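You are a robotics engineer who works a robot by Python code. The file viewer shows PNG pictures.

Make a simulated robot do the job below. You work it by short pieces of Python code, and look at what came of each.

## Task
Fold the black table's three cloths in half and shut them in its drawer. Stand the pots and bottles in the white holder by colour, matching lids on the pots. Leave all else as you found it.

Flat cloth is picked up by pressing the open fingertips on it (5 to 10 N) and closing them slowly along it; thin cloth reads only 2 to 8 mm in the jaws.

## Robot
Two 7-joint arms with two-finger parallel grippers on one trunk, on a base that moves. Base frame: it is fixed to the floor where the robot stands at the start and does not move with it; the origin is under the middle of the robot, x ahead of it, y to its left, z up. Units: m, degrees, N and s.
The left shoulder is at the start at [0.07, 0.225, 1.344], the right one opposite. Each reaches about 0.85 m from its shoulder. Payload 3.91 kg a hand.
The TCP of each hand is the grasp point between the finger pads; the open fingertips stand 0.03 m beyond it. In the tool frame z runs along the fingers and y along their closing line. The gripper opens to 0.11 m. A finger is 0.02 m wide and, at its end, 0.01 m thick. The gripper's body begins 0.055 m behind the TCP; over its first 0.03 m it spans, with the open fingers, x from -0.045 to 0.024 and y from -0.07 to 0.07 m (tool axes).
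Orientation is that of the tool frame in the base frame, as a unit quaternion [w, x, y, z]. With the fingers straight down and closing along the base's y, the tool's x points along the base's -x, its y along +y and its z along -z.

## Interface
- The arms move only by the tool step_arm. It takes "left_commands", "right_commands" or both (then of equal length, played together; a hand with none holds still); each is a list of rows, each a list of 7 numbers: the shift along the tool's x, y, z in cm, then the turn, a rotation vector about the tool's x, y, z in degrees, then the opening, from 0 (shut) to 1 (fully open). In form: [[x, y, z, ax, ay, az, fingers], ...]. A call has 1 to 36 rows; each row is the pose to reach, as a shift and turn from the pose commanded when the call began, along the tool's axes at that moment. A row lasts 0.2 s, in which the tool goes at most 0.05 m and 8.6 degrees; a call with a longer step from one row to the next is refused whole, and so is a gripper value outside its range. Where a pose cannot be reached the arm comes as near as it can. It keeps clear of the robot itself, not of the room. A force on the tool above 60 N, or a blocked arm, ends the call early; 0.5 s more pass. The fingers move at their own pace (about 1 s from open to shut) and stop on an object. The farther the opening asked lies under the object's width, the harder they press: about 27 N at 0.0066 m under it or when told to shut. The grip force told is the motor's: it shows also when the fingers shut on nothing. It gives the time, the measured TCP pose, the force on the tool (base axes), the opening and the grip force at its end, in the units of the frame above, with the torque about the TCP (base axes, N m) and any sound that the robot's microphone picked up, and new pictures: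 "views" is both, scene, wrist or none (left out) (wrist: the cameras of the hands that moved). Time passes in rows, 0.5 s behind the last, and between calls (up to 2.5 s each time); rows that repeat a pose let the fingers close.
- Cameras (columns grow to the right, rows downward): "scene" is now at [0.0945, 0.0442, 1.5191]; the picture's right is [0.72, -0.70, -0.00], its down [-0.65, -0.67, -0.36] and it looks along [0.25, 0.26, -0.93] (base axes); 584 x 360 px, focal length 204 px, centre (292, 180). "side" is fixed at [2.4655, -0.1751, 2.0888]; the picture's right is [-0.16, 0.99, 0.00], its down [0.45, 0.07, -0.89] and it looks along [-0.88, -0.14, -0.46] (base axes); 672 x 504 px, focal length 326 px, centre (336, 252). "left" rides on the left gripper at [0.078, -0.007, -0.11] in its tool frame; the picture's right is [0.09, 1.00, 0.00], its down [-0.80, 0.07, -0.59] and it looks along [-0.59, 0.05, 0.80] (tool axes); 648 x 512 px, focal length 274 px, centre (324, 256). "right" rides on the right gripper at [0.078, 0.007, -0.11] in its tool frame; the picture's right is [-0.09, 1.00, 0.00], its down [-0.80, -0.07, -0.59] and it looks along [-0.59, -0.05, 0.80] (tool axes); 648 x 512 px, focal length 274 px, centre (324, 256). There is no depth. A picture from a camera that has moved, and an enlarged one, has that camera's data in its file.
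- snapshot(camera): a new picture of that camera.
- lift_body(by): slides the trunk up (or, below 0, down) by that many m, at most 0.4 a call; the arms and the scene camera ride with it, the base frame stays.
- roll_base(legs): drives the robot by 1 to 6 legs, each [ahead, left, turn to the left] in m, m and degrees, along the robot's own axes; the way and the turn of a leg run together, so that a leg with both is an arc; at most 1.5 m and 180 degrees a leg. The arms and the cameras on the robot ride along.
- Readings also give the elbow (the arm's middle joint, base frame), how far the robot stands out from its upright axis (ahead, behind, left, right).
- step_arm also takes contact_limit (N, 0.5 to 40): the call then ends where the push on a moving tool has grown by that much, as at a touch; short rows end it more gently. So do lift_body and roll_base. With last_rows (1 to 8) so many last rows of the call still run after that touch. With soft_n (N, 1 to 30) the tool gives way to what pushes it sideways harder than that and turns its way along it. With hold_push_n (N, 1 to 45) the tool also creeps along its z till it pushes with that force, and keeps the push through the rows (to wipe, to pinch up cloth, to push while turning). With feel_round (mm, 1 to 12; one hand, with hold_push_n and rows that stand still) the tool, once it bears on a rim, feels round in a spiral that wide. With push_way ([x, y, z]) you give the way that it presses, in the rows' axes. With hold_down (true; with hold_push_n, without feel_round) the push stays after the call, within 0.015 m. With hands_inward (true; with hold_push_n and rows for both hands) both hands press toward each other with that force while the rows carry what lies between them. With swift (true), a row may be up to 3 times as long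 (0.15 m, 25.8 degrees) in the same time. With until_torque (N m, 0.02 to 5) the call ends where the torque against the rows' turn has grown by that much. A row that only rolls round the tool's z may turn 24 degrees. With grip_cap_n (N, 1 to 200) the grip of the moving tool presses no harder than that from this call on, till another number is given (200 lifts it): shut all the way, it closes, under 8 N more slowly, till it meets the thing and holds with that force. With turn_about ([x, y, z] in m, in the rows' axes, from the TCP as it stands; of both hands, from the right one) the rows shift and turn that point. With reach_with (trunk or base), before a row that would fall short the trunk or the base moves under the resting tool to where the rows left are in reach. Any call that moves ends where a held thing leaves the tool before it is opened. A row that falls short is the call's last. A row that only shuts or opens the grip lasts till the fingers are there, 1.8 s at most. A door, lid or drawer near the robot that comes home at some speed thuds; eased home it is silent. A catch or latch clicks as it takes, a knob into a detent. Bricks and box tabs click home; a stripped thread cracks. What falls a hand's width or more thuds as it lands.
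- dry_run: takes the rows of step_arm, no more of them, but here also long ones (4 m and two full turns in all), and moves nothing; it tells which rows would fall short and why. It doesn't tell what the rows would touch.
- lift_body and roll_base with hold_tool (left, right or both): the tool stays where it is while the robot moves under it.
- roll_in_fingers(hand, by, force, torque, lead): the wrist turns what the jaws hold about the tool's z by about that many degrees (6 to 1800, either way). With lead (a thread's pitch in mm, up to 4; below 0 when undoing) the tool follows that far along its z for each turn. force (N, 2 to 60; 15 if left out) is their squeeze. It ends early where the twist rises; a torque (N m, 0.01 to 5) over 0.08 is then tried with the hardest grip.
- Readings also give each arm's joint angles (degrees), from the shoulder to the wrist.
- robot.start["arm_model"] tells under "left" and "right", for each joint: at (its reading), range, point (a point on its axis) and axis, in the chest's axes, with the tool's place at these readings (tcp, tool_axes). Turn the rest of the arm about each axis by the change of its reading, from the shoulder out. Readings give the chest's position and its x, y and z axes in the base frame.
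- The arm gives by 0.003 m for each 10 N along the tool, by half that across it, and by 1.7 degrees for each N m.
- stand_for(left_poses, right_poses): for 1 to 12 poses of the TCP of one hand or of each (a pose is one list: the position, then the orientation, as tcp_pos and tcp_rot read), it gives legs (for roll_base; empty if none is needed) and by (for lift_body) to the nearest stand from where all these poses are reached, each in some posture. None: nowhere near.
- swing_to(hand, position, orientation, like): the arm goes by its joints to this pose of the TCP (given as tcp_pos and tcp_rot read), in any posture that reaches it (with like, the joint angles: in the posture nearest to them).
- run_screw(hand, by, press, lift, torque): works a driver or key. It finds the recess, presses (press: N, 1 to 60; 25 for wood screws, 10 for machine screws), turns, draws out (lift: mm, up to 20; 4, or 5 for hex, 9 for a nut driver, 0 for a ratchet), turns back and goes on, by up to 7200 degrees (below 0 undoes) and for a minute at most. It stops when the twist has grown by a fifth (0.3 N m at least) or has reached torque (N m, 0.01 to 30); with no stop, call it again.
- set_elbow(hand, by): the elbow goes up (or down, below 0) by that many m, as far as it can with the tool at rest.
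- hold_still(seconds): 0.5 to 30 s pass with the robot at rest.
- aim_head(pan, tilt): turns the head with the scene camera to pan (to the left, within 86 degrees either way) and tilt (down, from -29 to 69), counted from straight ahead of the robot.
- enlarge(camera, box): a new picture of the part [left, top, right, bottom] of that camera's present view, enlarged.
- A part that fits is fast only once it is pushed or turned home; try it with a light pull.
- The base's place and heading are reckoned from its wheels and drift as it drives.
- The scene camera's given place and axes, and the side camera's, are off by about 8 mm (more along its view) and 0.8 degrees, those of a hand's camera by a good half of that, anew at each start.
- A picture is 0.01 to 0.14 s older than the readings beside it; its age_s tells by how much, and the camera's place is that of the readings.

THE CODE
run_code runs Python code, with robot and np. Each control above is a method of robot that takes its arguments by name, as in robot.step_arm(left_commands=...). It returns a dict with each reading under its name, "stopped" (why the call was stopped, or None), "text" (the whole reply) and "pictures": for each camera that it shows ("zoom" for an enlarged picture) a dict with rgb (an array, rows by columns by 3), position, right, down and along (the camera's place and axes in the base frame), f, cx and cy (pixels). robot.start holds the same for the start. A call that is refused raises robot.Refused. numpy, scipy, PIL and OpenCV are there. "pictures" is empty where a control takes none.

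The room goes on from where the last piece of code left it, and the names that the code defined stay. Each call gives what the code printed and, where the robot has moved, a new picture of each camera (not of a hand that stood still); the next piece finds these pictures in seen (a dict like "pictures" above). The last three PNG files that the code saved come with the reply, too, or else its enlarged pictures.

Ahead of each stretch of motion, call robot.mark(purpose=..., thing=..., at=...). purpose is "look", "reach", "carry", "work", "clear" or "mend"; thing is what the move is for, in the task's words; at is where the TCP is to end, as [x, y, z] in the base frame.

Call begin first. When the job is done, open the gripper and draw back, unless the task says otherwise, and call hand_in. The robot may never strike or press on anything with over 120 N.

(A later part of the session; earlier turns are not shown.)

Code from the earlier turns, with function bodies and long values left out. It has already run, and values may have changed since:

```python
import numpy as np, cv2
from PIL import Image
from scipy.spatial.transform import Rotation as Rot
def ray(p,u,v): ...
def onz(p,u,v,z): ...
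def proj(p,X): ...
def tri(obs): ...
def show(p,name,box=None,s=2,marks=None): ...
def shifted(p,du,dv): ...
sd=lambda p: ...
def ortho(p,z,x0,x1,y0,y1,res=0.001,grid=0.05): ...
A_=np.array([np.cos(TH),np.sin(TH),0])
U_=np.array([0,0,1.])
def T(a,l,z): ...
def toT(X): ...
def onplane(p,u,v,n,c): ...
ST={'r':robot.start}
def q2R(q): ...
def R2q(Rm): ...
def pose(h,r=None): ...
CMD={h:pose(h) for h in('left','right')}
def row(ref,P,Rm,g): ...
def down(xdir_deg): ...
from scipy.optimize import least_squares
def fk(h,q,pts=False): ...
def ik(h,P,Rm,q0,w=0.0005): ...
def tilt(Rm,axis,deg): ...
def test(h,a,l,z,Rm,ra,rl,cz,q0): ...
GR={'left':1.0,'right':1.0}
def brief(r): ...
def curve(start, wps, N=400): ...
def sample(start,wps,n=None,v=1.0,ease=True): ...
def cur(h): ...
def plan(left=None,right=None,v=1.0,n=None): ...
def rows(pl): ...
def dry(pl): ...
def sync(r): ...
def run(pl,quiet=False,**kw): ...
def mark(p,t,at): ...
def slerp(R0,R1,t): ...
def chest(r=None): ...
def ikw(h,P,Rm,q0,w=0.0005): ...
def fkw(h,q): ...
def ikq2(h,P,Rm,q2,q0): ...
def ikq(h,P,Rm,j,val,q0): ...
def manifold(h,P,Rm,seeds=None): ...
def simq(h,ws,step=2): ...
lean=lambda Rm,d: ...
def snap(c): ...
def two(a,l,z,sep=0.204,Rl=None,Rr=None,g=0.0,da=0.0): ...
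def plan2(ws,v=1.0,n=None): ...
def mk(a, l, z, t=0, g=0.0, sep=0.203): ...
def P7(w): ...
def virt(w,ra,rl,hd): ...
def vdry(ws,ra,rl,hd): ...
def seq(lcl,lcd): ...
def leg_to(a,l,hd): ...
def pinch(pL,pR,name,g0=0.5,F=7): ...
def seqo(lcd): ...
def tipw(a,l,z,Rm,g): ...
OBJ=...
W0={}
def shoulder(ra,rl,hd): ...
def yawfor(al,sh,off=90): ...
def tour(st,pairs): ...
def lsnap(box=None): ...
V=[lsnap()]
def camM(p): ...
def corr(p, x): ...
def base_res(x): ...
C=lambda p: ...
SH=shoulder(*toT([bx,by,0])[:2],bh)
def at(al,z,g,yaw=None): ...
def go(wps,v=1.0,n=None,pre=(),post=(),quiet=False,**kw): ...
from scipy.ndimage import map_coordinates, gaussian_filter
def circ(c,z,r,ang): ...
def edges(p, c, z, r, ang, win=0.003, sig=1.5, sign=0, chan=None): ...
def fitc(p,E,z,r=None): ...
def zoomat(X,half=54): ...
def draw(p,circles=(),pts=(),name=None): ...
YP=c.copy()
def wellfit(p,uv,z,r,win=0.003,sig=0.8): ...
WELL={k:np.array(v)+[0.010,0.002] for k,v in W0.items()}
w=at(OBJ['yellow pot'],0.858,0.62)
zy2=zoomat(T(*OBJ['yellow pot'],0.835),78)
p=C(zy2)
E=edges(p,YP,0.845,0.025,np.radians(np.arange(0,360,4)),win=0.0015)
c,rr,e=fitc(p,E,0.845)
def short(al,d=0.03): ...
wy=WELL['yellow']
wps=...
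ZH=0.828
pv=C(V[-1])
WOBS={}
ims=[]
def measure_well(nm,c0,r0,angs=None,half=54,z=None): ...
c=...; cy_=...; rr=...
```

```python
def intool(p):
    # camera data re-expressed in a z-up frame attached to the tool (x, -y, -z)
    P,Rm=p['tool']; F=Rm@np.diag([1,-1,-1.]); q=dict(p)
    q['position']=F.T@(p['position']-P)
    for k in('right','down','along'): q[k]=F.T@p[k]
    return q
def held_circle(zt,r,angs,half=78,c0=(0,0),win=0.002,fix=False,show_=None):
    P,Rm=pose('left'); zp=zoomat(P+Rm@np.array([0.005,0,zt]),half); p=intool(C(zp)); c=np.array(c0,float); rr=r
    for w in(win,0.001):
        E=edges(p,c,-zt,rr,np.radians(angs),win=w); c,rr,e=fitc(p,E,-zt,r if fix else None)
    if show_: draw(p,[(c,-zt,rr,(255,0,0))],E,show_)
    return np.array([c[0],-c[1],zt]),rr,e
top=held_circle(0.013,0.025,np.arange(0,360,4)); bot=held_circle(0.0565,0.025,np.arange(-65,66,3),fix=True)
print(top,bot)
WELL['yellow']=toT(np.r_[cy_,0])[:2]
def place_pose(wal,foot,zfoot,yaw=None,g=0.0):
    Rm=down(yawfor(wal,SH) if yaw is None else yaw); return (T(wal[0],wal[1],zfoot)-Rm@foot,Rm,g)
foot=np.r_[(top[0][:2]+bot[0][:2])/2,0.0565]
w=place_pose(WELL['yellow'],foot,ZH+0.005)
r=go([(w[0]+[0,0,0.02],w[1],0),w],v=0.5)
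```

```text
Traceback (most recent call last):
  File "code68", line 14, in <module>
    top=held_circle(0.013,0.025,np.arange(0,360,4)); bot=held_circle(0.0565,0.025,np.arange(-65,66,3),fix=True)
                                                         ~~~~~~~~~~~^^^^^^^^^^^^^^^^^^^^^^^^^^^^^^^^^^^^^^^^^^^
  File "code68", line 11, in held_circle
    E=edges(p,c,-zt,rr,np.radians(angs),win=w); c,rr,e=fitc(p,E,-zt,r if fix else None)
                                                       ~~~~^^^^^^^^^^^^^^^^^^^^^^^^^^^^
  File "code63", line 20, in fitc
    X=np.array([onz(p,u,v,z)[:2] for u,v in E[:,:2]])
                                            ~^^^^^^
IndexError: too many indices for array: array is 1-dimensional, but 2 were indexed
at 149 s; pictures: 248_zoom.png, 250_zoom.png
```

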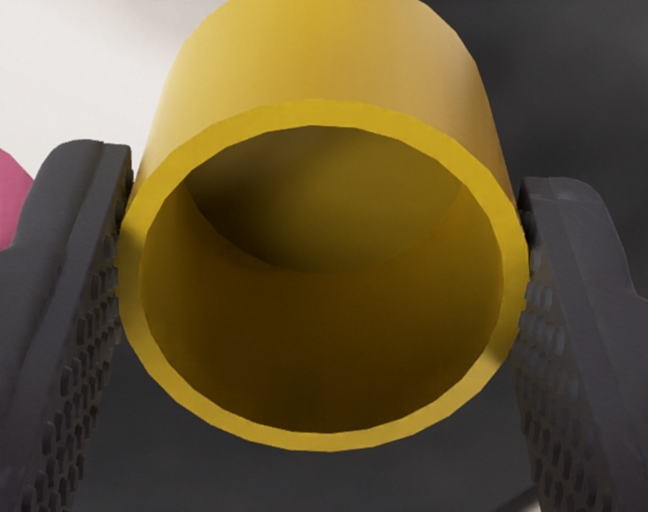

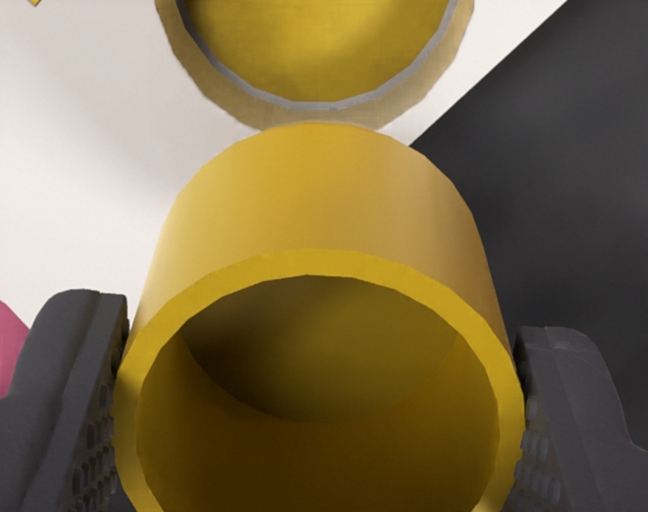

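```python
def fitc(p,E,z,r=None,c0=None,r0=None):
    X=np.array([onz(p,u,v,z)[:2] for u,v in E[:,:2]])
    c0=X.mean(0) if c0 is None else np.array(c0[:2])
    x0=np.r_[c0,np.median(np.linalg.norm(X-c0,axis=1))]
    f=(lambda x:np.linalg.norm(X-x[:2],axis=1)-x[2]) if r is None else (lambda x:np.r_[np.linalg.norm(X-x[:2],axis=1)-r,x[2]-r])
    if r is not None: x0[2]=r
    s=least_squares(f,x0,loss='soft_l1',f_scale=0.0003,x_scale=1e-3)
    s=least_squares(f,s.x,loss='cauchy',f_scale=0.0002,x_scale=1e-3); return s.x[:2],s.x[2],np.median(np.abs(s.fun))
def held_circle(zt,r,angs,half=78,c0=(0,0),win=0.002,fix=False,show_=None):
    P,Rm=pose('left'); zp=zoomat(P+Rm@np.array([0.005,0,zt]),half); p=intool(C(zp)); c=np.array(c0,float); rr=r
    for w in(win,0.001):
        E=edges(p,c,-zt,rr,np.radians(angs),win=w); c,rr,e=fitc(p,E,-zt,r if fix else None,c)
    if show_: draw(p,[(c,-zt,rr,(255,0,0))],E,show_)
    return np.array([c[0],-c[1],zt]),rr,e
def measure_well(nm,c0,r0,angs=None,half=54,z=None,fix=False,win=0.003):
    z=ZH if z is None else z
    zp=zoomat(np.r_[c0[:2],z],half); p=C(zp); a=np.radians(np.arange(0,360,4)) if angs is None else angs
    c=np.array(c0[:2]); rr=r0
    for w in(win,min(win,0.0012)):
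        E=edges(p,c,z,rr,a,win=w); c,rr,e=fitc(p,E,z,r0 if fix else None,c)
    X=np.array([onz(p,u,v,z)[:2] for u,v in E[:,:2]]); ok=np.abs(np.linalg.norm(X-c,axis=1)-rr)<0.0004
    WOBS.setdefault(nm,[]).append((zp,E[ok]))
    print(nm,toT(np.r_[c,0])[:2],'r %.4f'%rr,'med %.5f'%e,'inl',ok.sum(),'/',len(ok))
    return c,rr,draw(p,[(c,z,rr,(255,0,0))],E[ok])
top=held_circle(0.013,0.025,np.arange(0,360,4)); bot=held_circle(0.0565,0.0251,np.arange(-65,66,3),fix=True)
print(top,bot)
WELL['yellow']=toT(np.r_[cy_,0])[:2]
def place_pose(wal,foot,zfoot,yaw=None,g=0.0):
    Rm=down(yawfor(wal,SH) if yaw is None else yaw); return (T(wal[0],wal[1],zfoot)-Rm@foot,Rm,g)
foot=np.r_[(top[0][:2]+bot[0][:2])/2,0.0565]
assert np.linalg.norm(foot[:2])<0.003
w=place_pose(WELL['yellow'],foot,ZH+0.005)
r=go([(w[0]+[0,0,0.02],w[1],0),w],v=0.5)
zc=zoomat(T(*WELL['yellow'],ZH)+0.01*w[1][:,0],66)
draw(C(zc),[(T(*WELL['yellow'],0),ZH,0.0262,(255,0,0))],name='a.png')
```

```text
(array([ 0.0002, -0.0002,  0.013 ]), np.float64(0.025154464318384192), np.float64(4.7885947443987095e-05)) (array([ 0.0002, -0.0003,  0.0565]), np.float64(0.0251), np.float64(4.2298162827872354e-05))
stop None | T [0.7913 0.5717 0.8878] err mm [-0.5  0.5 -1.7] F [0.4, -0.4, -0.6] w 0.0488 g 13.1 q [3.0, 19.8, 84.2, 74.9, -8.4, -94.8, -84.0] t 150.2 []
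at 150 s; pictures: scene, left, side, a.png
```

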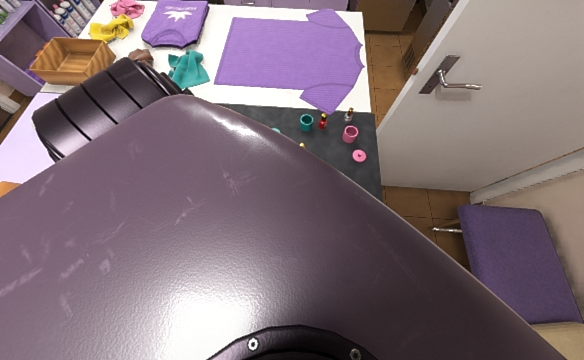

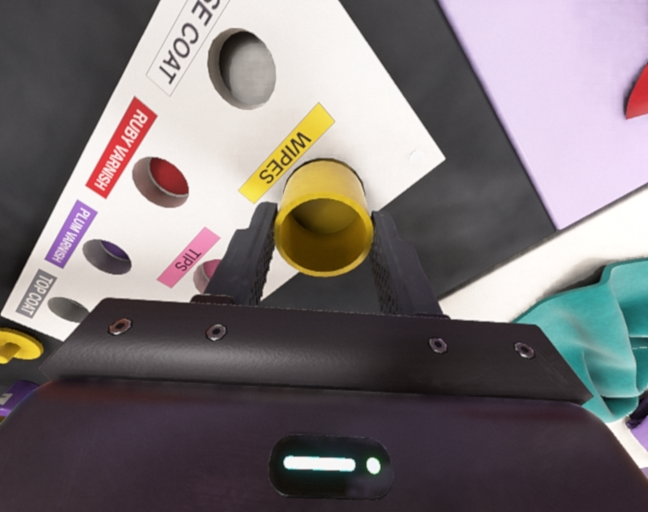

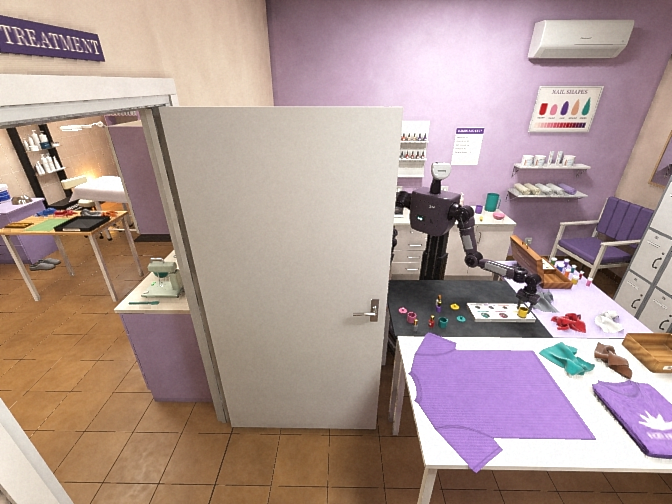

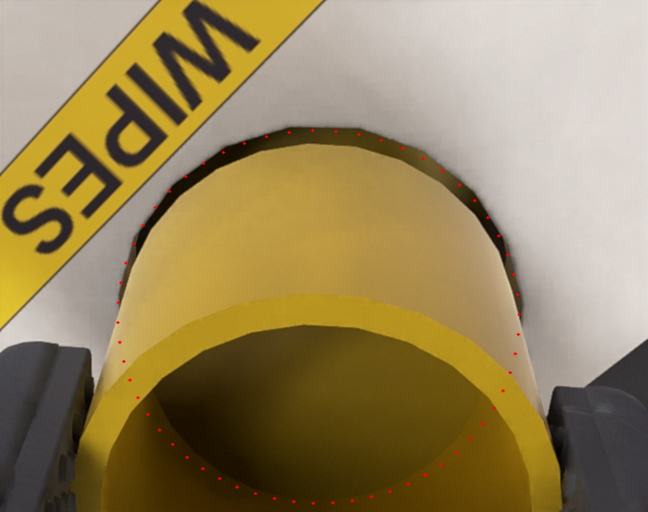

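```python
V.append(lsnap()); pv=C(V[-1])
def arc(h0,h1,step=3):
    Rm=pose('left')[1]; a0=np.arctan2(Rm[1,0],Rm[0,0]); return a0+np.radians(np.arange(h0,h1+1,step))
c,rr,im=measure_well('yellow',T(*WELL['yellow'],0)+0.0005*w[1][:,0],0.0262,arc(-60,60),half=66,fix=True,win=0.0009); cy2=c
for nm,uv,r0 in[('white',(241,69),0.017),('red',(161,182),0.017),('purple',(107,256),0.017)]:
    measure_well(nm,onz(pv,*uv,ZH),r0)
for z in(0.826,0.827,0.828,0.829,0.83):
    print(z,[ (1000*(toT(np.r_[fitc(C(WOBS[n][0][0]),WOBS[n][0][1],z)[0],0])-toT(np.r_[fitc(C(WOBS[n][1][0]),WOBS[n][1][1],z)[0],0]))[:2]).round(2) for n in('red','purple')])
P,Rm=pose('left'); f=P+Rm@foot; print('foot',toT(f),'well',toT(np.r_[cy2,0]),'tilt',Rot.from_matrix(Rm@w[1].T).as_rotvec(degrees=True))
```

```text
yellow [0.7914 0.5717] r 0.0262 med 0.00009 inl 41 / 41
white [0.714  0.5885] r 0.0168 med 0.00005 inl 74 / 74
red [0.7145 0.5043] r 0.0168 med 0.00005 inl 90 / 90
purple [0.7151 0.4198] r 0.0169 med 0.00006 inl 90 / 90
0.826 [array([-0.33, -0.12]), array([-0.41, -0.04])]
0.827 [array([-0.21, -0.36]), array([-0.29, -0.38])]
0.828 [array([-0.09, -0.61]), array([-0.17, -0.72])]
0.829 [array([ 0.03, -0.86]), array([-0.05, -1.06])]
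0.83 [array([ 0.15, -1.1 ]), array([ 0.07, -1.4 ])]
foot [0.7912 0.5714 0.8313] well [0.7914 0.5717 0.    ] tilt [-0.1856 -0.1767 -0.1743]
at 150 s; pictures: 264_zoom.png, 266_zoom.png, 268_zoom.png
```

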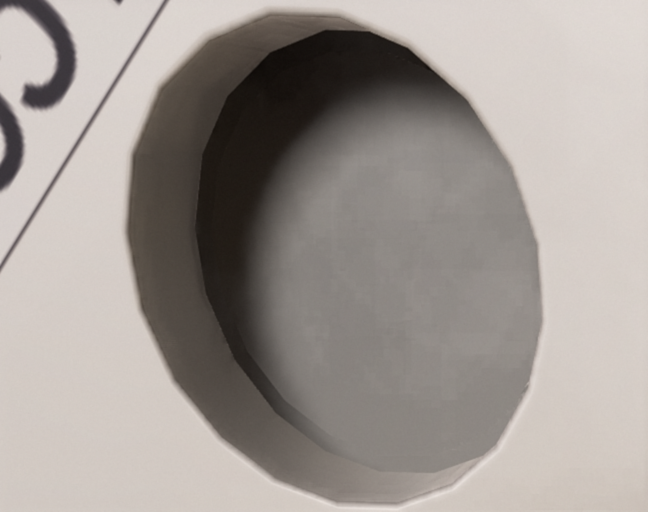

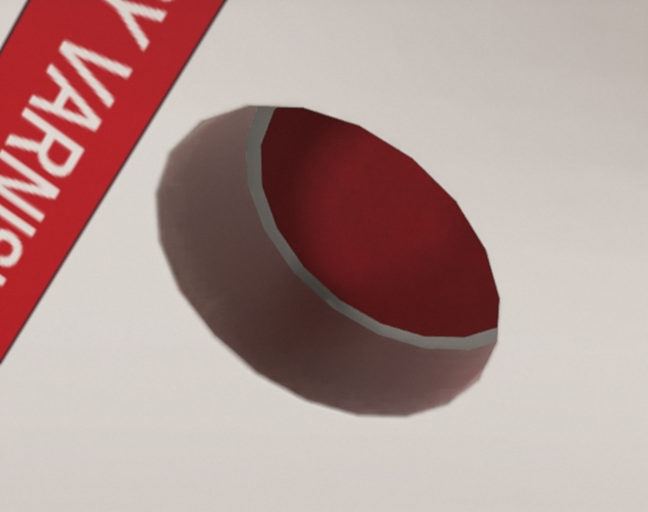

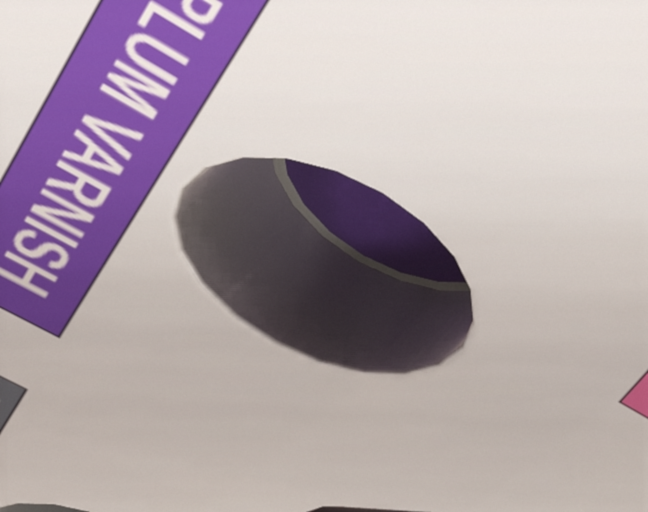

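```python
ZH=0.8275
def lower(dxy,depth,step=0.004,lim=6,g=0.0,**kw):
    P,Rm=CMD['left']; n=int(np.ceil(depth/step)); d=np.r_[dxy[:2],0]
    pl={'left':[(P+d+[0,0,-depth*(i+1)/n],Rm,g) for i in range(n)]}
    r=run(pl,quiet=True,contact_limit=lim,**kw)
    print('stop',r['stopped'],'| T',toT(r['left_tcp_pos']).round(4),'F',r['left_contact_force'],'M',r['left_moment'],'w',r['left_width'],'g',r['left_grasp_force'],'t',r['time_s'],[l for l in r['text'].split('\n') if 'heard' in l])
    return r
r=lower(cy2-f[:2],0.029)
P,Rm=pose('left'); print('foot',toT(P+Rm@foot))
top=held_circle(0.013,0.025,np.arange(0,360,4)); print(top)
```

```text
stop stopped in row 8 (left hand): the force on the tool changed by as much as was asked; the commanded pose now lies on the row's line, as far along as the tool got | T [0.7923 0.5716 0.8652] F [-0.1, -0.6, 0.8] M [-0.09, -0.33, 0.13] w 0.0488 g 13.0 t 152.5 []
foot [0.7922 0.5715 0.8087]
(array([ 0.0001, -0.0001,  0.013 ]), np.float64(0.0250854070181737), np.float64(5.498936603855892e-05))
at 152 s; pictures: scene, left, side, 271_zoom.png
```

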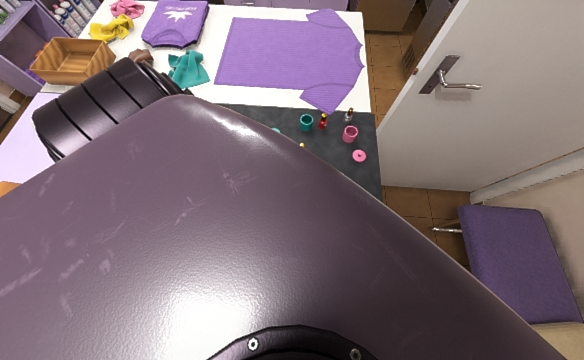

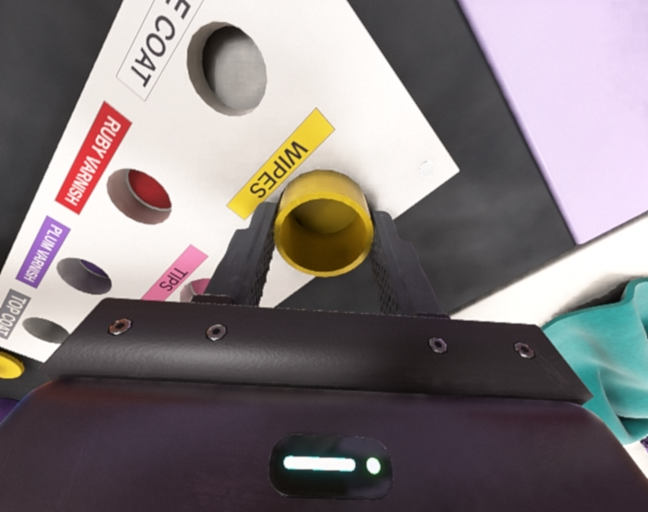

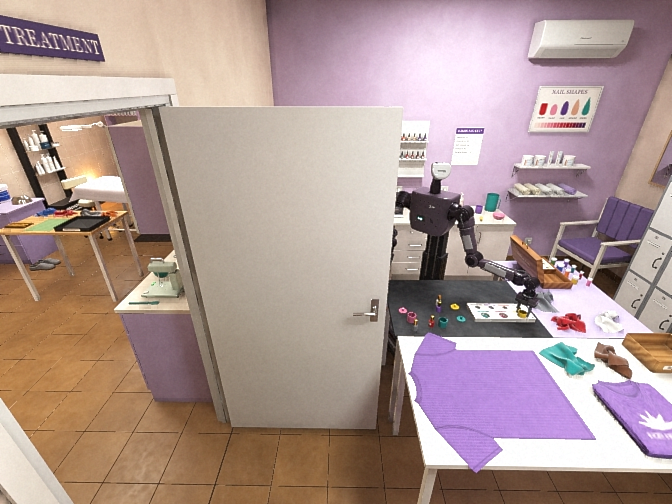

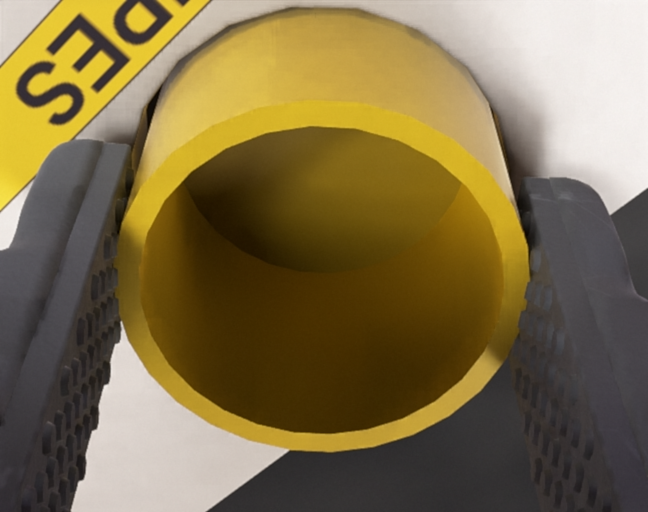

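```python
def arcmid(p,q,t,z,g,bulge=0.0):
    m=np.array(p)*(1-t)+np.array(q)*t; d=m-SH; rad=np.linalg.norm(d)
    if rad<0.36: m=SH+d/rad*0.36
    return at(m,z,g)
def to_next(al,g_rel,g_next,name,zh=0.925,zup=None,v=0.9):
    P,Rm=CMD['left']; here=toT(P)[:2]
    GR['left']=g_rel
    mark('clear',CURNAME[0],P+[0,0,0.04])
    zup=P[2]+0.035 if zup is None else zup
    d=np.array(al)-here; d/=np.linalg.norm(d)
    wps=[(np.r_[P[:2],zup],Rm,g_rel),at(here+0.04*d,zh,g_rel),arcmid(here,al,0.5,zh,g_next),at(al,zh,g_next)]
    pl=plan(left=wps,v=v); ws=[(P,Rm,g_rel)]+pl['left']
    t=robot.dry_run(**rows({'left':ws}))['text']
    if not t.startswith('every'): print('NOT RUN',t); return None
    # the letting go and the reach run as one path; the mark names the reach
    r=run({'left':ws[:1]},quiet=True)
    mark('reach',name,T(al[0],al[1],0.86))
    r=run({'left':ws[1:]},quiet=True)
    print('stop',r['stopped'],'| T',toT(r['left_tcp_pos']).round(4),'w',r['left_width'],'q',r['left_joint angles'],'t',r['time_s'],[l for l in r['text'].split('\n') if 'heard' in l])
    CURNAME[0]=name
    V.append(lsnap())
    return r
CURNAME=['yellow pot']
r=to_next(OBJ['pink pot'],0.62,0.62,'pink pot')
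def measure_pot(nm):
    zp=zoomat(T(*OBJ[nm],0.83),66); p=C(zp); c=T(*OBJ[nm],0)[:2]; rr=0.025
    a=np.radians(np.arange(0,360,4))
    # inner edge first (unambiguous against the dark inside), then the outer
    for w in(0.003,0.0012):
        E=edges(p,c,0.845,0.025,a,win=w); c,rr,e=fitc(p,E,0.845,None,c)
    print(nm,toT(np.r_[c,0])[:2],rr,e); draw(p,[(c,0.845,rr,(255,0,0)),(c,0.8015,0.025,(0,255,255))],E,'a.png'); return toT(np.r_[c,0])[:2],rr
pp=measure_pot('pink pot')
```

```text
stop None | T [ 0.825  -0.103   0.9245] w 0.0679 q [30.2, -1.1, 4.5, 66.5, -24.5, -97.2, -70.3] t 157.6 []
pink pot [ 0.824  -0.1012] 0.025082654564221662 0.0001329120569146386
at 158 s; pictures: scene, left, side, a.png
```

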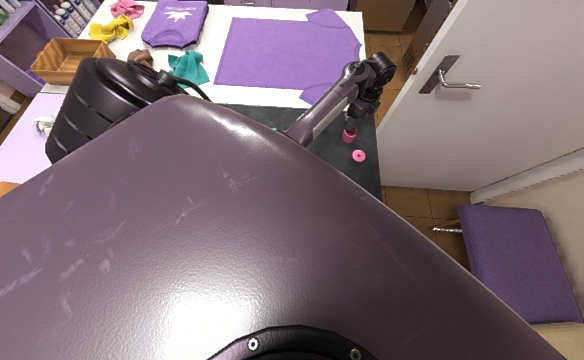

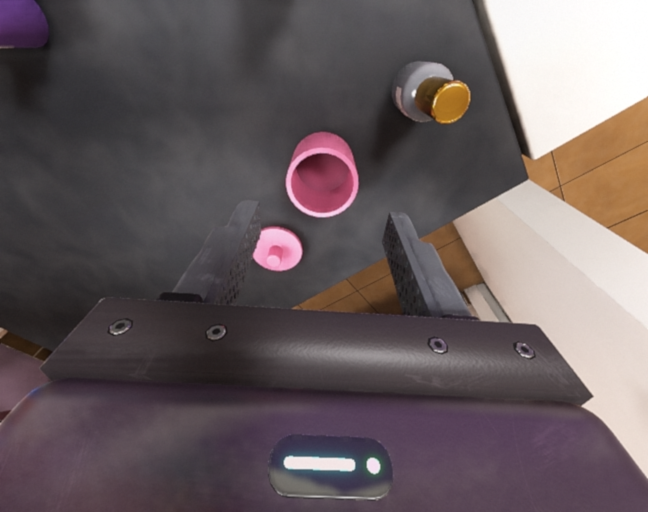

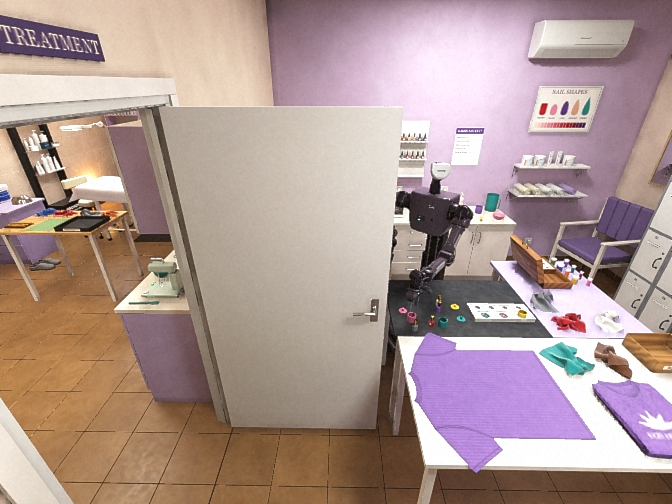

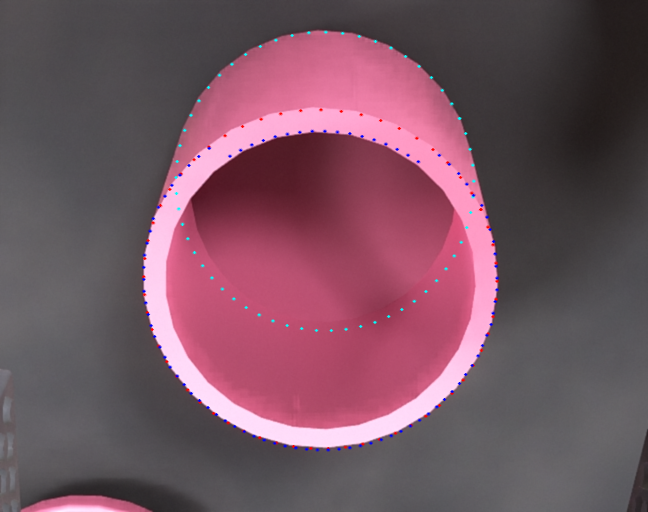

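```python
zg=zoomat(T(*OBJ['grey'],0.84),66); zl=zoomat(T(*OBJ['pink lid'],0.815),54)
Image.fromarray(np.hstack([zg['rgb'],zl['rgb']])).save('b.png')
OBJ['pink pot']=pp[0]; sync(ST['r'])
WELL.update({'pink':np.array([0.7921,0.4628]),'white':np.array([0.7142,0.5884]),'red':np.array([0.7146,0.5039]),'purple':np.array([0.7152,0.4193]),'grey':np.array([0.7157,0.334]),'teal':np.array([0.7927,0.3538])})
def grab(al,z,g,cap,v=0.5):
    w=at(al,z,g); r=go([w],v=v)
    if r is None or r['stopped']: raise Exception('descent stopped')
    r=run({'left':[(w[0],w[1],0.0)]},quiet=True,grip_cap_n=cap); print('grip',r['stopped'],r['left_width'],r['left_grasp_force'],r['left_contact_force']); return r
r=grab(OBJ['pink pot'],0.858,0.62,15)
zrim=pose('left')[0][2]-0.845
top=held_circle(zrim,0.0251,np.arange(0,360,4),win=0.0015); print(top)
assert np.linalg.norm(top[0][:2])<0.003 and 0.046<r['left_width']<0.051
foot=np.r_[top[0][:2],zrim+0.0435]
o=OBJ['pink pot']; w=place_pose(WELL['pink'],foot,ZH+0.006)
wps=[at(o,0.90,0),at(o+[-0.008,0.02],0.945,0),at((0.80,0.15),0.945,0),at((0.80,0.37),0.93,0),(w[0]+[0,0,0.022],w[1],0),w]
mark('carry','pink pot',w[0]-[0,0,0.025])
r=go(wps,v=0.8)
```

```text
stop None | T [ 0.8243 -0.1012  0.8585] err mm [0.3 0.  0.5] F [-0.5, -0.1, 0.6] w 0.0679 g 0.0 q [30.3, 1.7, 0.1, 55.9, -22.9, -85.9, -69.4] t 159.1 []
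grip None 0.0478 13.4 [-0.7, -0.4, 0.3]
(array([-0.0005, -0.0001,  0.0136]), np.float64(0.025227620963575916), np.float64(7.706733840601859e-05))
stop None | T [0.7944 0.4647 0.8896] err mm [ 2.5  1.5 -1. ] F [-0.7, -0.9, 0.6] w 0.0478 g 13.1 q [3.7, 7.2, 74.5, 90.2, -11.7, -98.2, -81.9] t 165.9 []
at 166 s; pictures: scene, left, side, b.png
```

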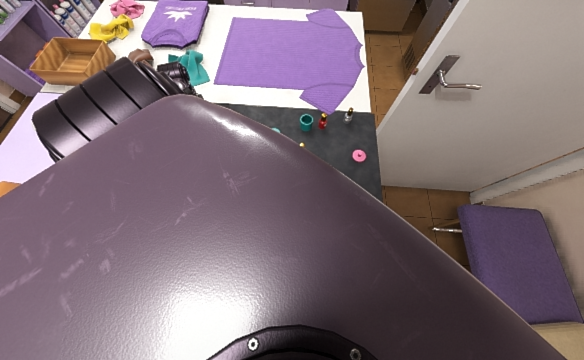

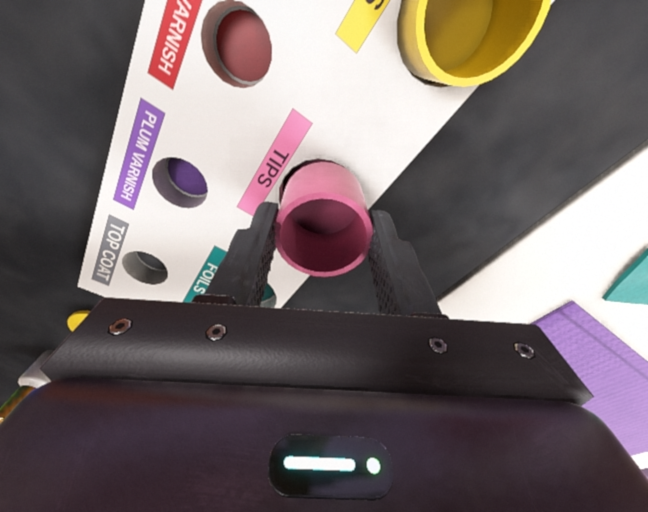

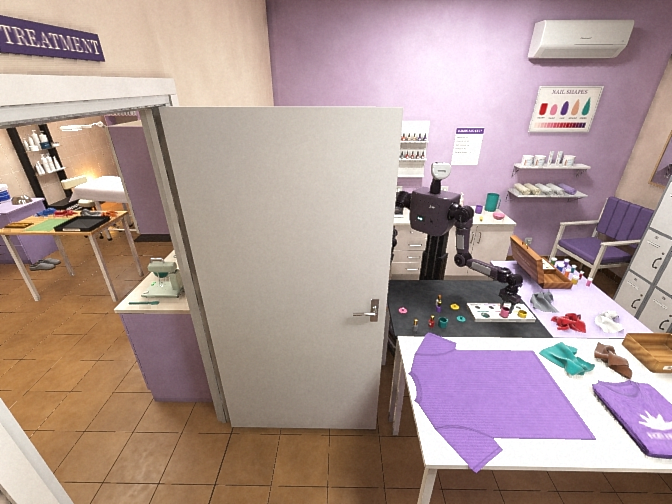

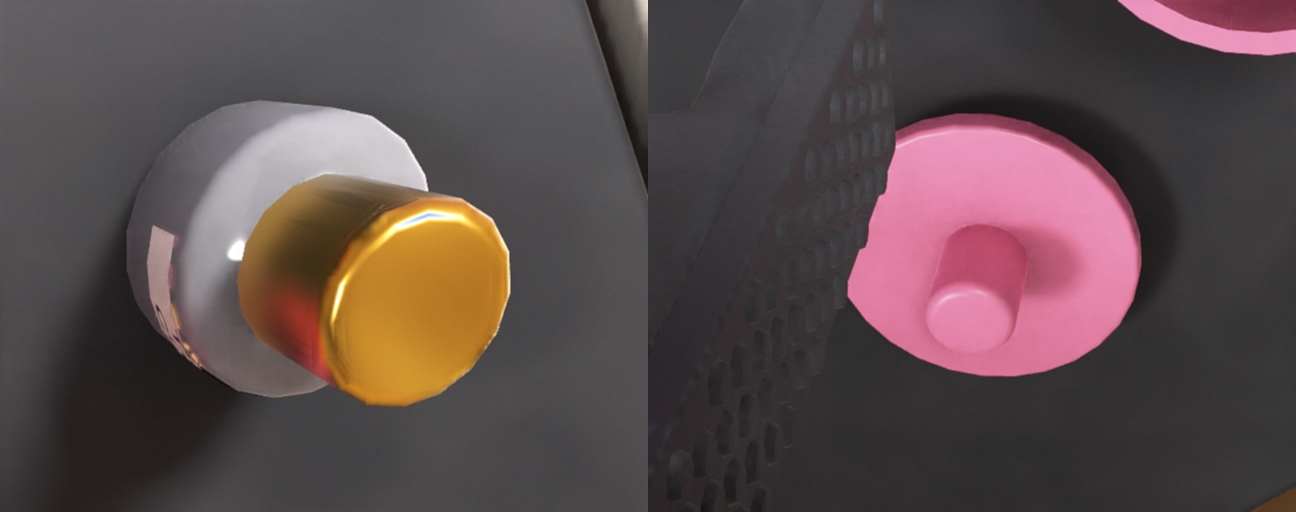

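```python
def check_align(nm,foot,rw,rf,zfoot_t,wa=(-55,55),half=66):
    P,Rm=pose('left')
    c,rr,im=measure_well(nm,T(*WELL[nm],0),rw,arc(*wa),half=half,fix=True,win=0.0009)
    f=P+Rm@foot
    zp=WOBS[nm][-1][0]; p=C(zp)
    im=draw(p,[(c,ZH,rw,(255,0,0)),(f,f[2],rf,(0,255,255))],WOBS[nm][-1][1],'a.png')
    print('foot',toT(f),'offset mm',(1000*(toT(np.r_[c,0])-toT(f))[:2]).round(2),'tilt',np.degrees(Rm[:2,2]).round(2))
    return c-f[:2]
top=held_circle(zrim,0.0251,np.arange(0,360,4),win=0.0015); print(top); foot=np.r_[top[0][:2],zrim+0.0435]
V.append(lsnap())
for nm in('red','purple','grey'): measure_well(nm,T(*WELL[nm],0),0.0169,win=0.002)
d=check_align('pink',foot,0.0262,0.0251,None)
```

```text
(array([-0.0005, -0.0002,  0.0136]), np.float64(0.025132256590061325), np.float64(6.215362761836409e-05))
red [0.7146 0.5034] r 0.0168 med 0.00005 inl 62 / 66
purple [0.7151 0.4188] r 0.0169 med 0.00005 inl 90 / 90
grey [0.7157 0.3341] r 0.0169 med 0.00006 inl 90 / 90
pink [0.7925 0.4619] r 0.0262 med 0.00010 inl 30 / 37
foot [0.7944 0.4643 0.8325] offset mm [-1.92 -2.49] tilt [-0.1   0.05]
at 166 s; pictures: a.png
```

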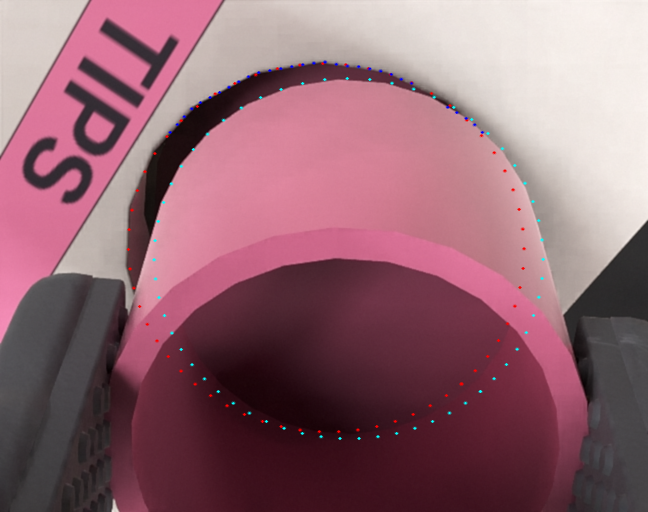

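```python
def lower(dxy,depth,step=0.004,lim=6,g=0.0,lead=None,**kw):
    P,Rm=CMD['left']; n=int(np.ceil(depth/step)); d=np.r_[dxy[:2],0]
    ws=[(P+d+[0,0,-depth*(i+1)/n],Rm,g) for i in range(n)]
    if lead is None: lead=np.linalg.norm(d)>0.0006
    if lead: ws=[(P+d,Rm,g),(P+d+[0,0,-0.0015],Rm,g)]+ws
    r=run({'left':ws},quiet=True,contact_limit=lim,**kw)
    if r['stopped']: CMD['left']=(np.r_[(P+d)[:2],r['left_tcp_pos'][2]],Rm)
    print('stop',(r['stopped'] or '')[:75],'| T',toT(r['left_tcp_pos']).round(4),'F',r['left_contact_force'],'M',r['left_moment'],'w',r['left_width'],'g',r['left_grasp_force'],'t',r['time_s'],[l for l in r['text'].split('\n') if 'heard' in l])
    return r
r=lower(d,0.030)
P,Rm=pose('left'); print('foot',toT(P+Rm@foot))
top=held_circle(zrim,0.0251,np.arange(0,360,4),win=0.0015); print(top)
```

```text
stop stopped in row 10 (left hand): the force on the tool changed by as much as  | T [0.7924 0.4626 0.8661] F [-1.4, 1.4, 1.9] M [-0.32, -0.17, 0.13] w 0.0478 g 12.6 t 168.6 []
foot [0.7925 0.4622 0.809 ]
(array([-0.0004, -0.0002,  0.0136]), np.float64(0.02510568430025419), np.float64(6.0486747186920195e-05))
at 169 s; pictures: scene, left, side, 305_zoom.png
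```

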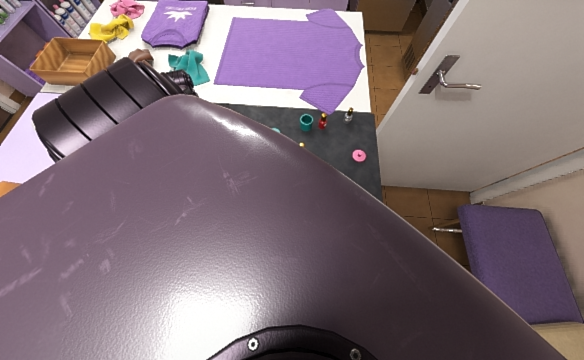

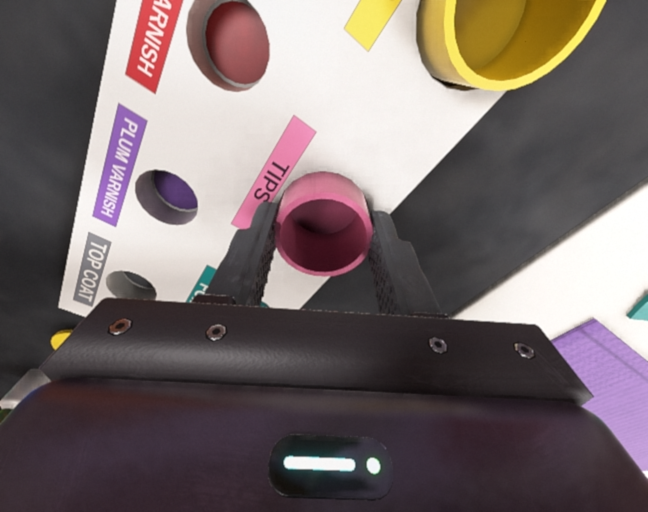

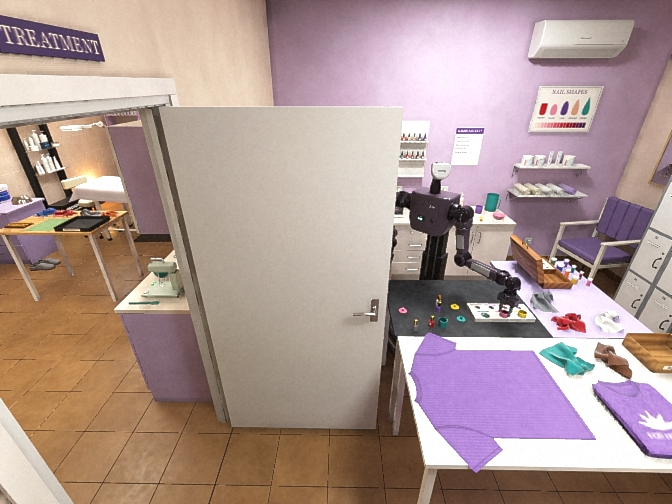

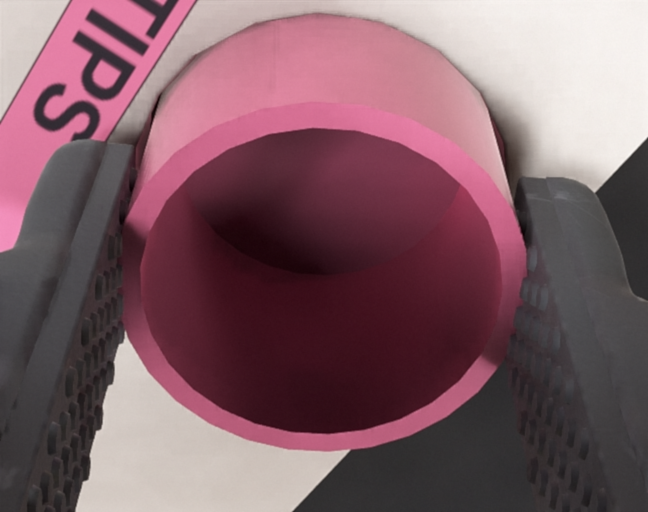

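```python
CMD['left']=(pose('left')[0],tilt(tilt(CMD['left'][1],U_,-0.22),A_,-0.1))
r=to_next(OBJ['teal pot'],0.62,0.62,'teal pot')
def measure_pot(nm,zr=0.845,c0=None):
    c=T(*(OBJ[nm] if c0 is None else c0),0)[:2]
    zp=zoomat(np.r_[c,zr-0.012],66); p=C(zp)
    # silhouette side of the rim first, then the whole outer edge
    E=edges(p,c,zr,0.026,arc(80,280),win=0.005); c,rr,e=fitc(p,E,zr,0.0251,c)
    E=edges(p,c,zr,0.0251,arc(0,357),win=0.0012); c,rr,e=fitc(p,E,zr,None,c)
    print(nm,toT(np.r_[c,0])[:2],rr,e); draw(p,[(c,zr,rr,(255,0,0)),(c,zr-0.0435,0.025,(0,255,255))],E,'a.png'); return toT(np.r_[c,0])[:2],rr
pp=measure_pot('teal pot')
zr_=zoomat(T(*OBJ['red'],0.84),66); Image.fromarray(zr_['rgb']).save('b.png')
```

```text
stop None | T [0.8628 0.0759 0.9251] w 0.0679 q [17.3, 2.9, 24.5, 84.6, -22.4, -102.5, -73.6] t 172.4 []
teal pot [0.8642 0.0774] 0.024947385504836862 0.0005940231489202467
at 172 s; pictures: scene, left, side, a.png, b.png
```

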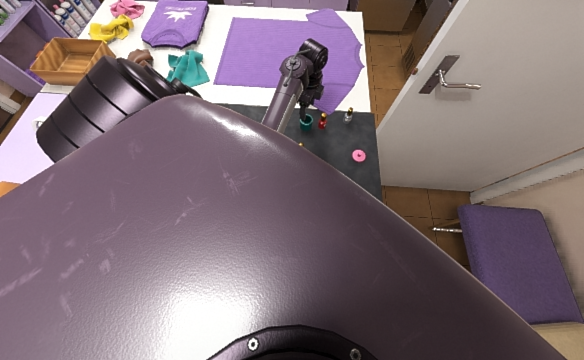

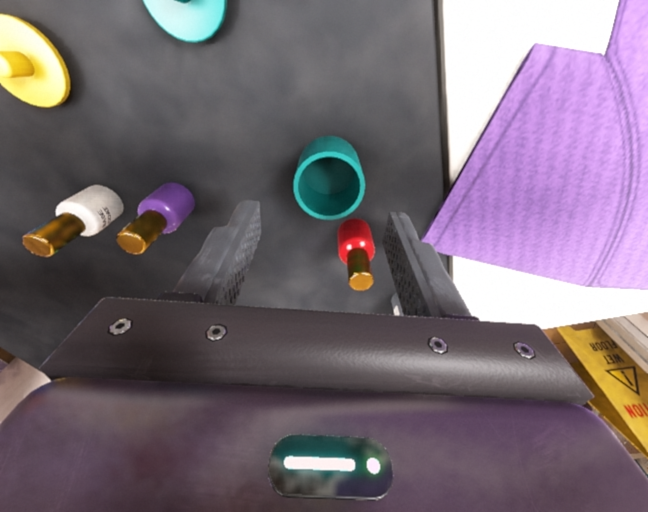

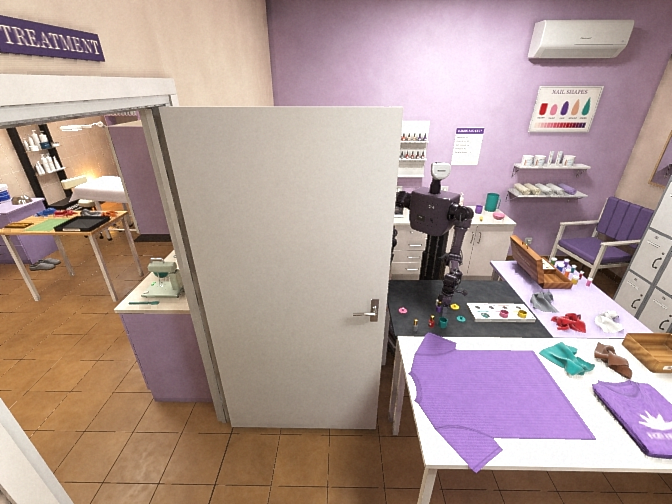

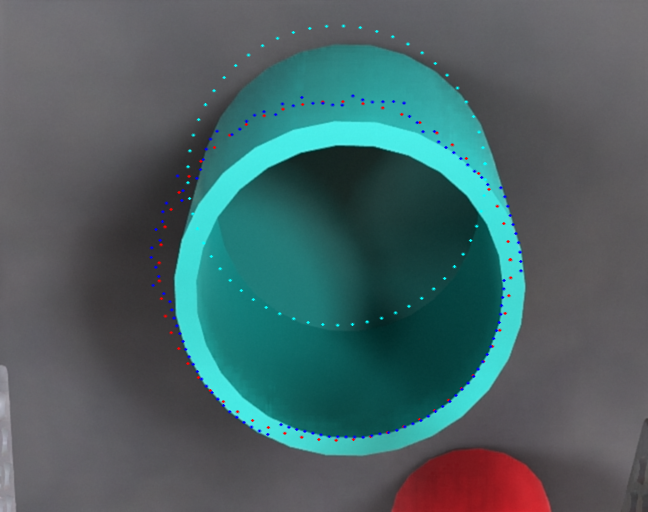

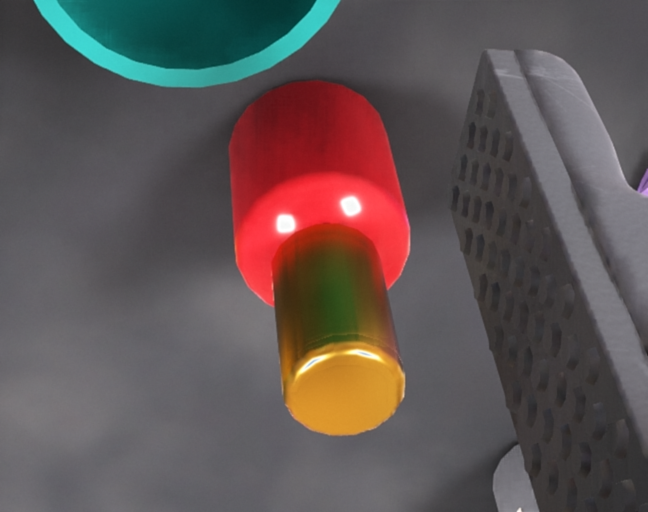

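```python
def gradim(p,sig=1.5):
    im=gaussian_filter(p['rgb'].astype(float),(sig,sig,0)); gy,gx=np.gradient(im,axis=(0,1)); return gx,gy
def score(p,G,c,parts):
    s=0
    for z,r,a in parts:
        uv=proj(p,circ(c,z,r,a)); t=proj(p,circ(c,z,r,a+0.01))-uv; nrm=np.stack([t[:,1],-t[:,0]],1); nrm/=np.linalg.norm(nrm,axis=1)[:,None]
        co=[uv[:,1]-.5,uv[:,0]-.5]
        g=np.stack([map_coordinates(G[0][...,k],co,order=1)*nrm[:,0]+map_coordinates(G[1][...,k],co,order=1)*nrm[:,1] for k in range(3)],1)
        s+=np.sqrt(np.linalg.norm(g,axis=1)).sum()
    return s
def match(p,c0,parts,rng=0.006):
    c=np.array(c0[:2],float)
    for sig,rg,st in((3,rng,0.0006),(1.5,0.0007,0.0001)):
        G=gradim(p,sig); ds=np.arange(-rg,rg+1e-9,st)
        c=max(((score(p,G,c+[dx,dy],parts),tuple(c+[dx,dy])) for dx in ds for dy in ds))[1]; c=np.array(c)
    return c
FULL=np.radians(np.arange(0,360,6.))
def measure_pot(nm,zr=0.845,c0=None):
    c=T(*(OBJ[nm] if c0 is None else c0),0)[:2]
    zp=zoomat(np.r_[c,zr-0.012],66); p=C(zp)
    c=match(p,c,[(zr,0.0251,FULL),(zr,0.022,FULL)])
    print(nm,toT(np.r_[c,0])[:2]); draw(p,[(c,zr,0.0251,(255,0,0)),(c,zr,0.022,(255,0,0)),(c,zr-0.0435,0.025,(0,255,255))],(),'a.png'); return toT(np.r_[c,0])[:2]
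OBJ['teal pot']=measure_pot('teal pot')
p=C(V[-1]); print('teal lid',toT(onz(p,185,-5,0.812)),'yellow lid',toT(onz(p,25,60,0.812)))
```

```text
teal pot [0.8654 0.0743]
teal lid [0.814 0.198 0.812] yellow lid [0.6959 0.2013 0.812 ]
at 172 s; pictures: a.png
```

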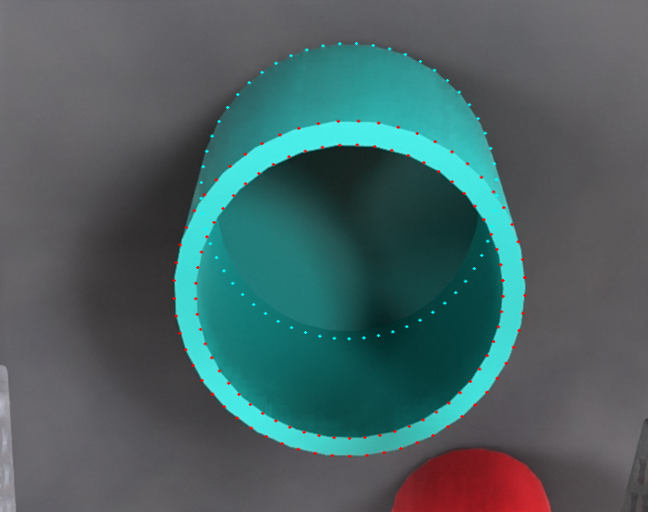

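```python
def held_pot(zrim):
    P,Rm=pose('left'); zp=zoomat(P+Rm@np.array([0.005,0,zrim]),78); p=intool(C(zp))
    c=match(p,(0,0),[(-zrim,0.0251,FULL),(-zrim,0.022,FULL)],0.003); print('in hand',c); return np.array([c[0],-c[1],zrim+0.0435])
r=grab(OBJ['teal pot'],0.858,0.62,15)
zrim=pose('left')[0][2]-0.845
foot=held_pot(zrim)
assert 0.046<r['left_width']<0.051
o=OBJ['teal pot']; w=place_pose(WELL['teal'],foot,ZH+0.006)
wps=[at(o,0.885,0),at(o+[-0.008,0.03],0.915,0),at((0.825,0.24),0.918,0),(w[0]+[0,0,0.018],w[1],0),w]
mark('carry','teal pot',w[0]-[0,0,0.025])
r=go(wps,v=0.7)
foot=held_pot(zrim); V.append(lsnap())
d=check_align('teal',foot,0.0262,0.0251,None)
```

```text
stop None | T [0.8658 0.0741 0.8574] err mm [ 0.4 -0.3 -0.6] F [-2.0, -0.6, -0.5] w 0.0679 g 0.1 q [16.0, 6.1, 21.1, 73.8, -21.6, -91.1, -71.5] t 173.4 []
grip None 0.0488 13.2 [-1.1, -0.5, 0.2]
in hand [0.0004 0.0001]
stop None | T [0.7924 0.3526 0.8892] err mm [-0.5 -0.9 -0.4] F [-0.3, 0.6, 0.9] w 0.0488 g 13.3 q [1.8, -2.1, 62.1, 99.9, -18.2, -99.1, -77.4] t 178.4 []
in hand [0.0003 0.0003]
teal [0.7932 0.352 ] r 0.0262 med 0.00006 inl 37 / 37
foot [0.7922 0.3531 0.8331] offset mm [ 1.01 -1.07] tilt [0.09 0.35]
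at 178 s; pictures: scene, left, side, a.png
```

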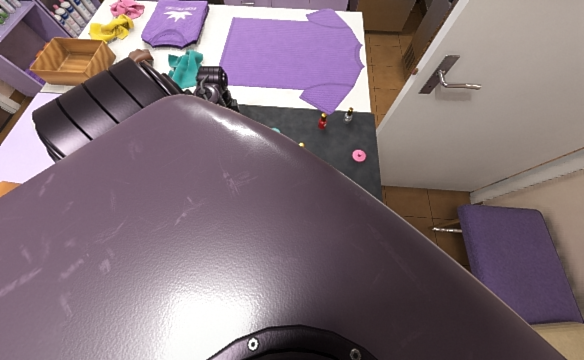

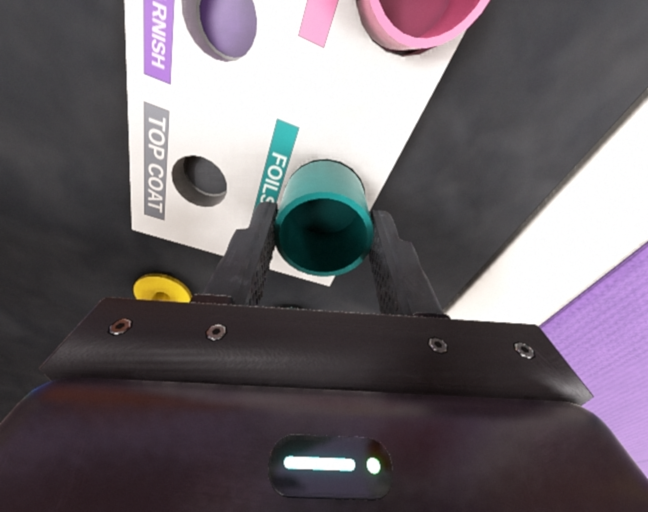

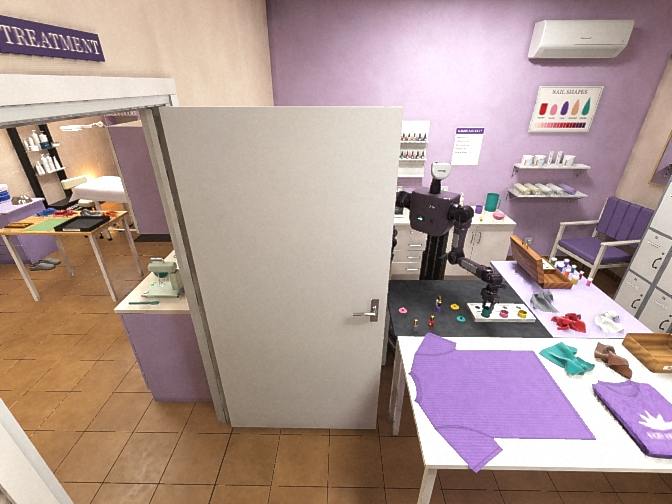

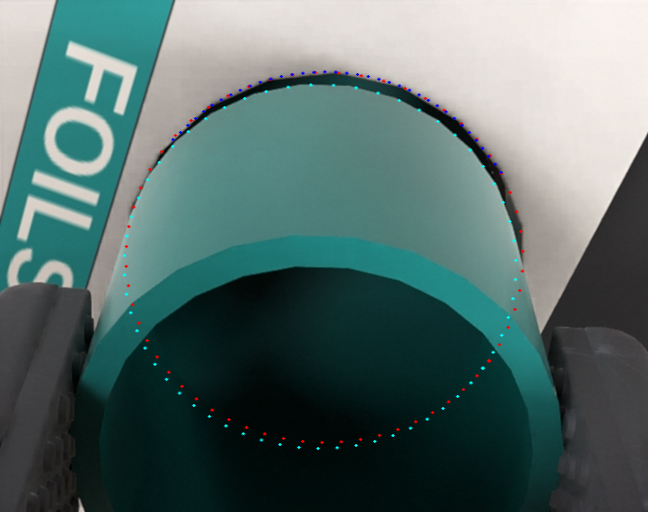

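```python
WELL['teal']=np.array([0.7932,0.3522])
r=lower(d*0.9,0.030)
P,Rm=pose('left'); print('foot',toT(P+Rm@foot)); f2=held_pot(zrim)
V.append(lsnap()); measure_well('grey',T(*WELL['grey'],0),0.0169,win=0.002);
```

```text
stop stopped in row 10 (left hand): the force on the tool changed by as much as  | T [0.7935 0.3521 0.8648] F [0.2, -0.6, 1.5] M [-0.04, 0.03, 0.15] w 0.0488 g 12.7 t 180.9 []
foot [0.7933 0.3526 0.8087]
in hand [0.0003 0.0002]
grey [0.7159 0.3342] r 0.0169 med 0.00005 inl 90 / 90
at 181 s; pictures: scene, left, side, 333_zoom.png, 336_zoom.png
```

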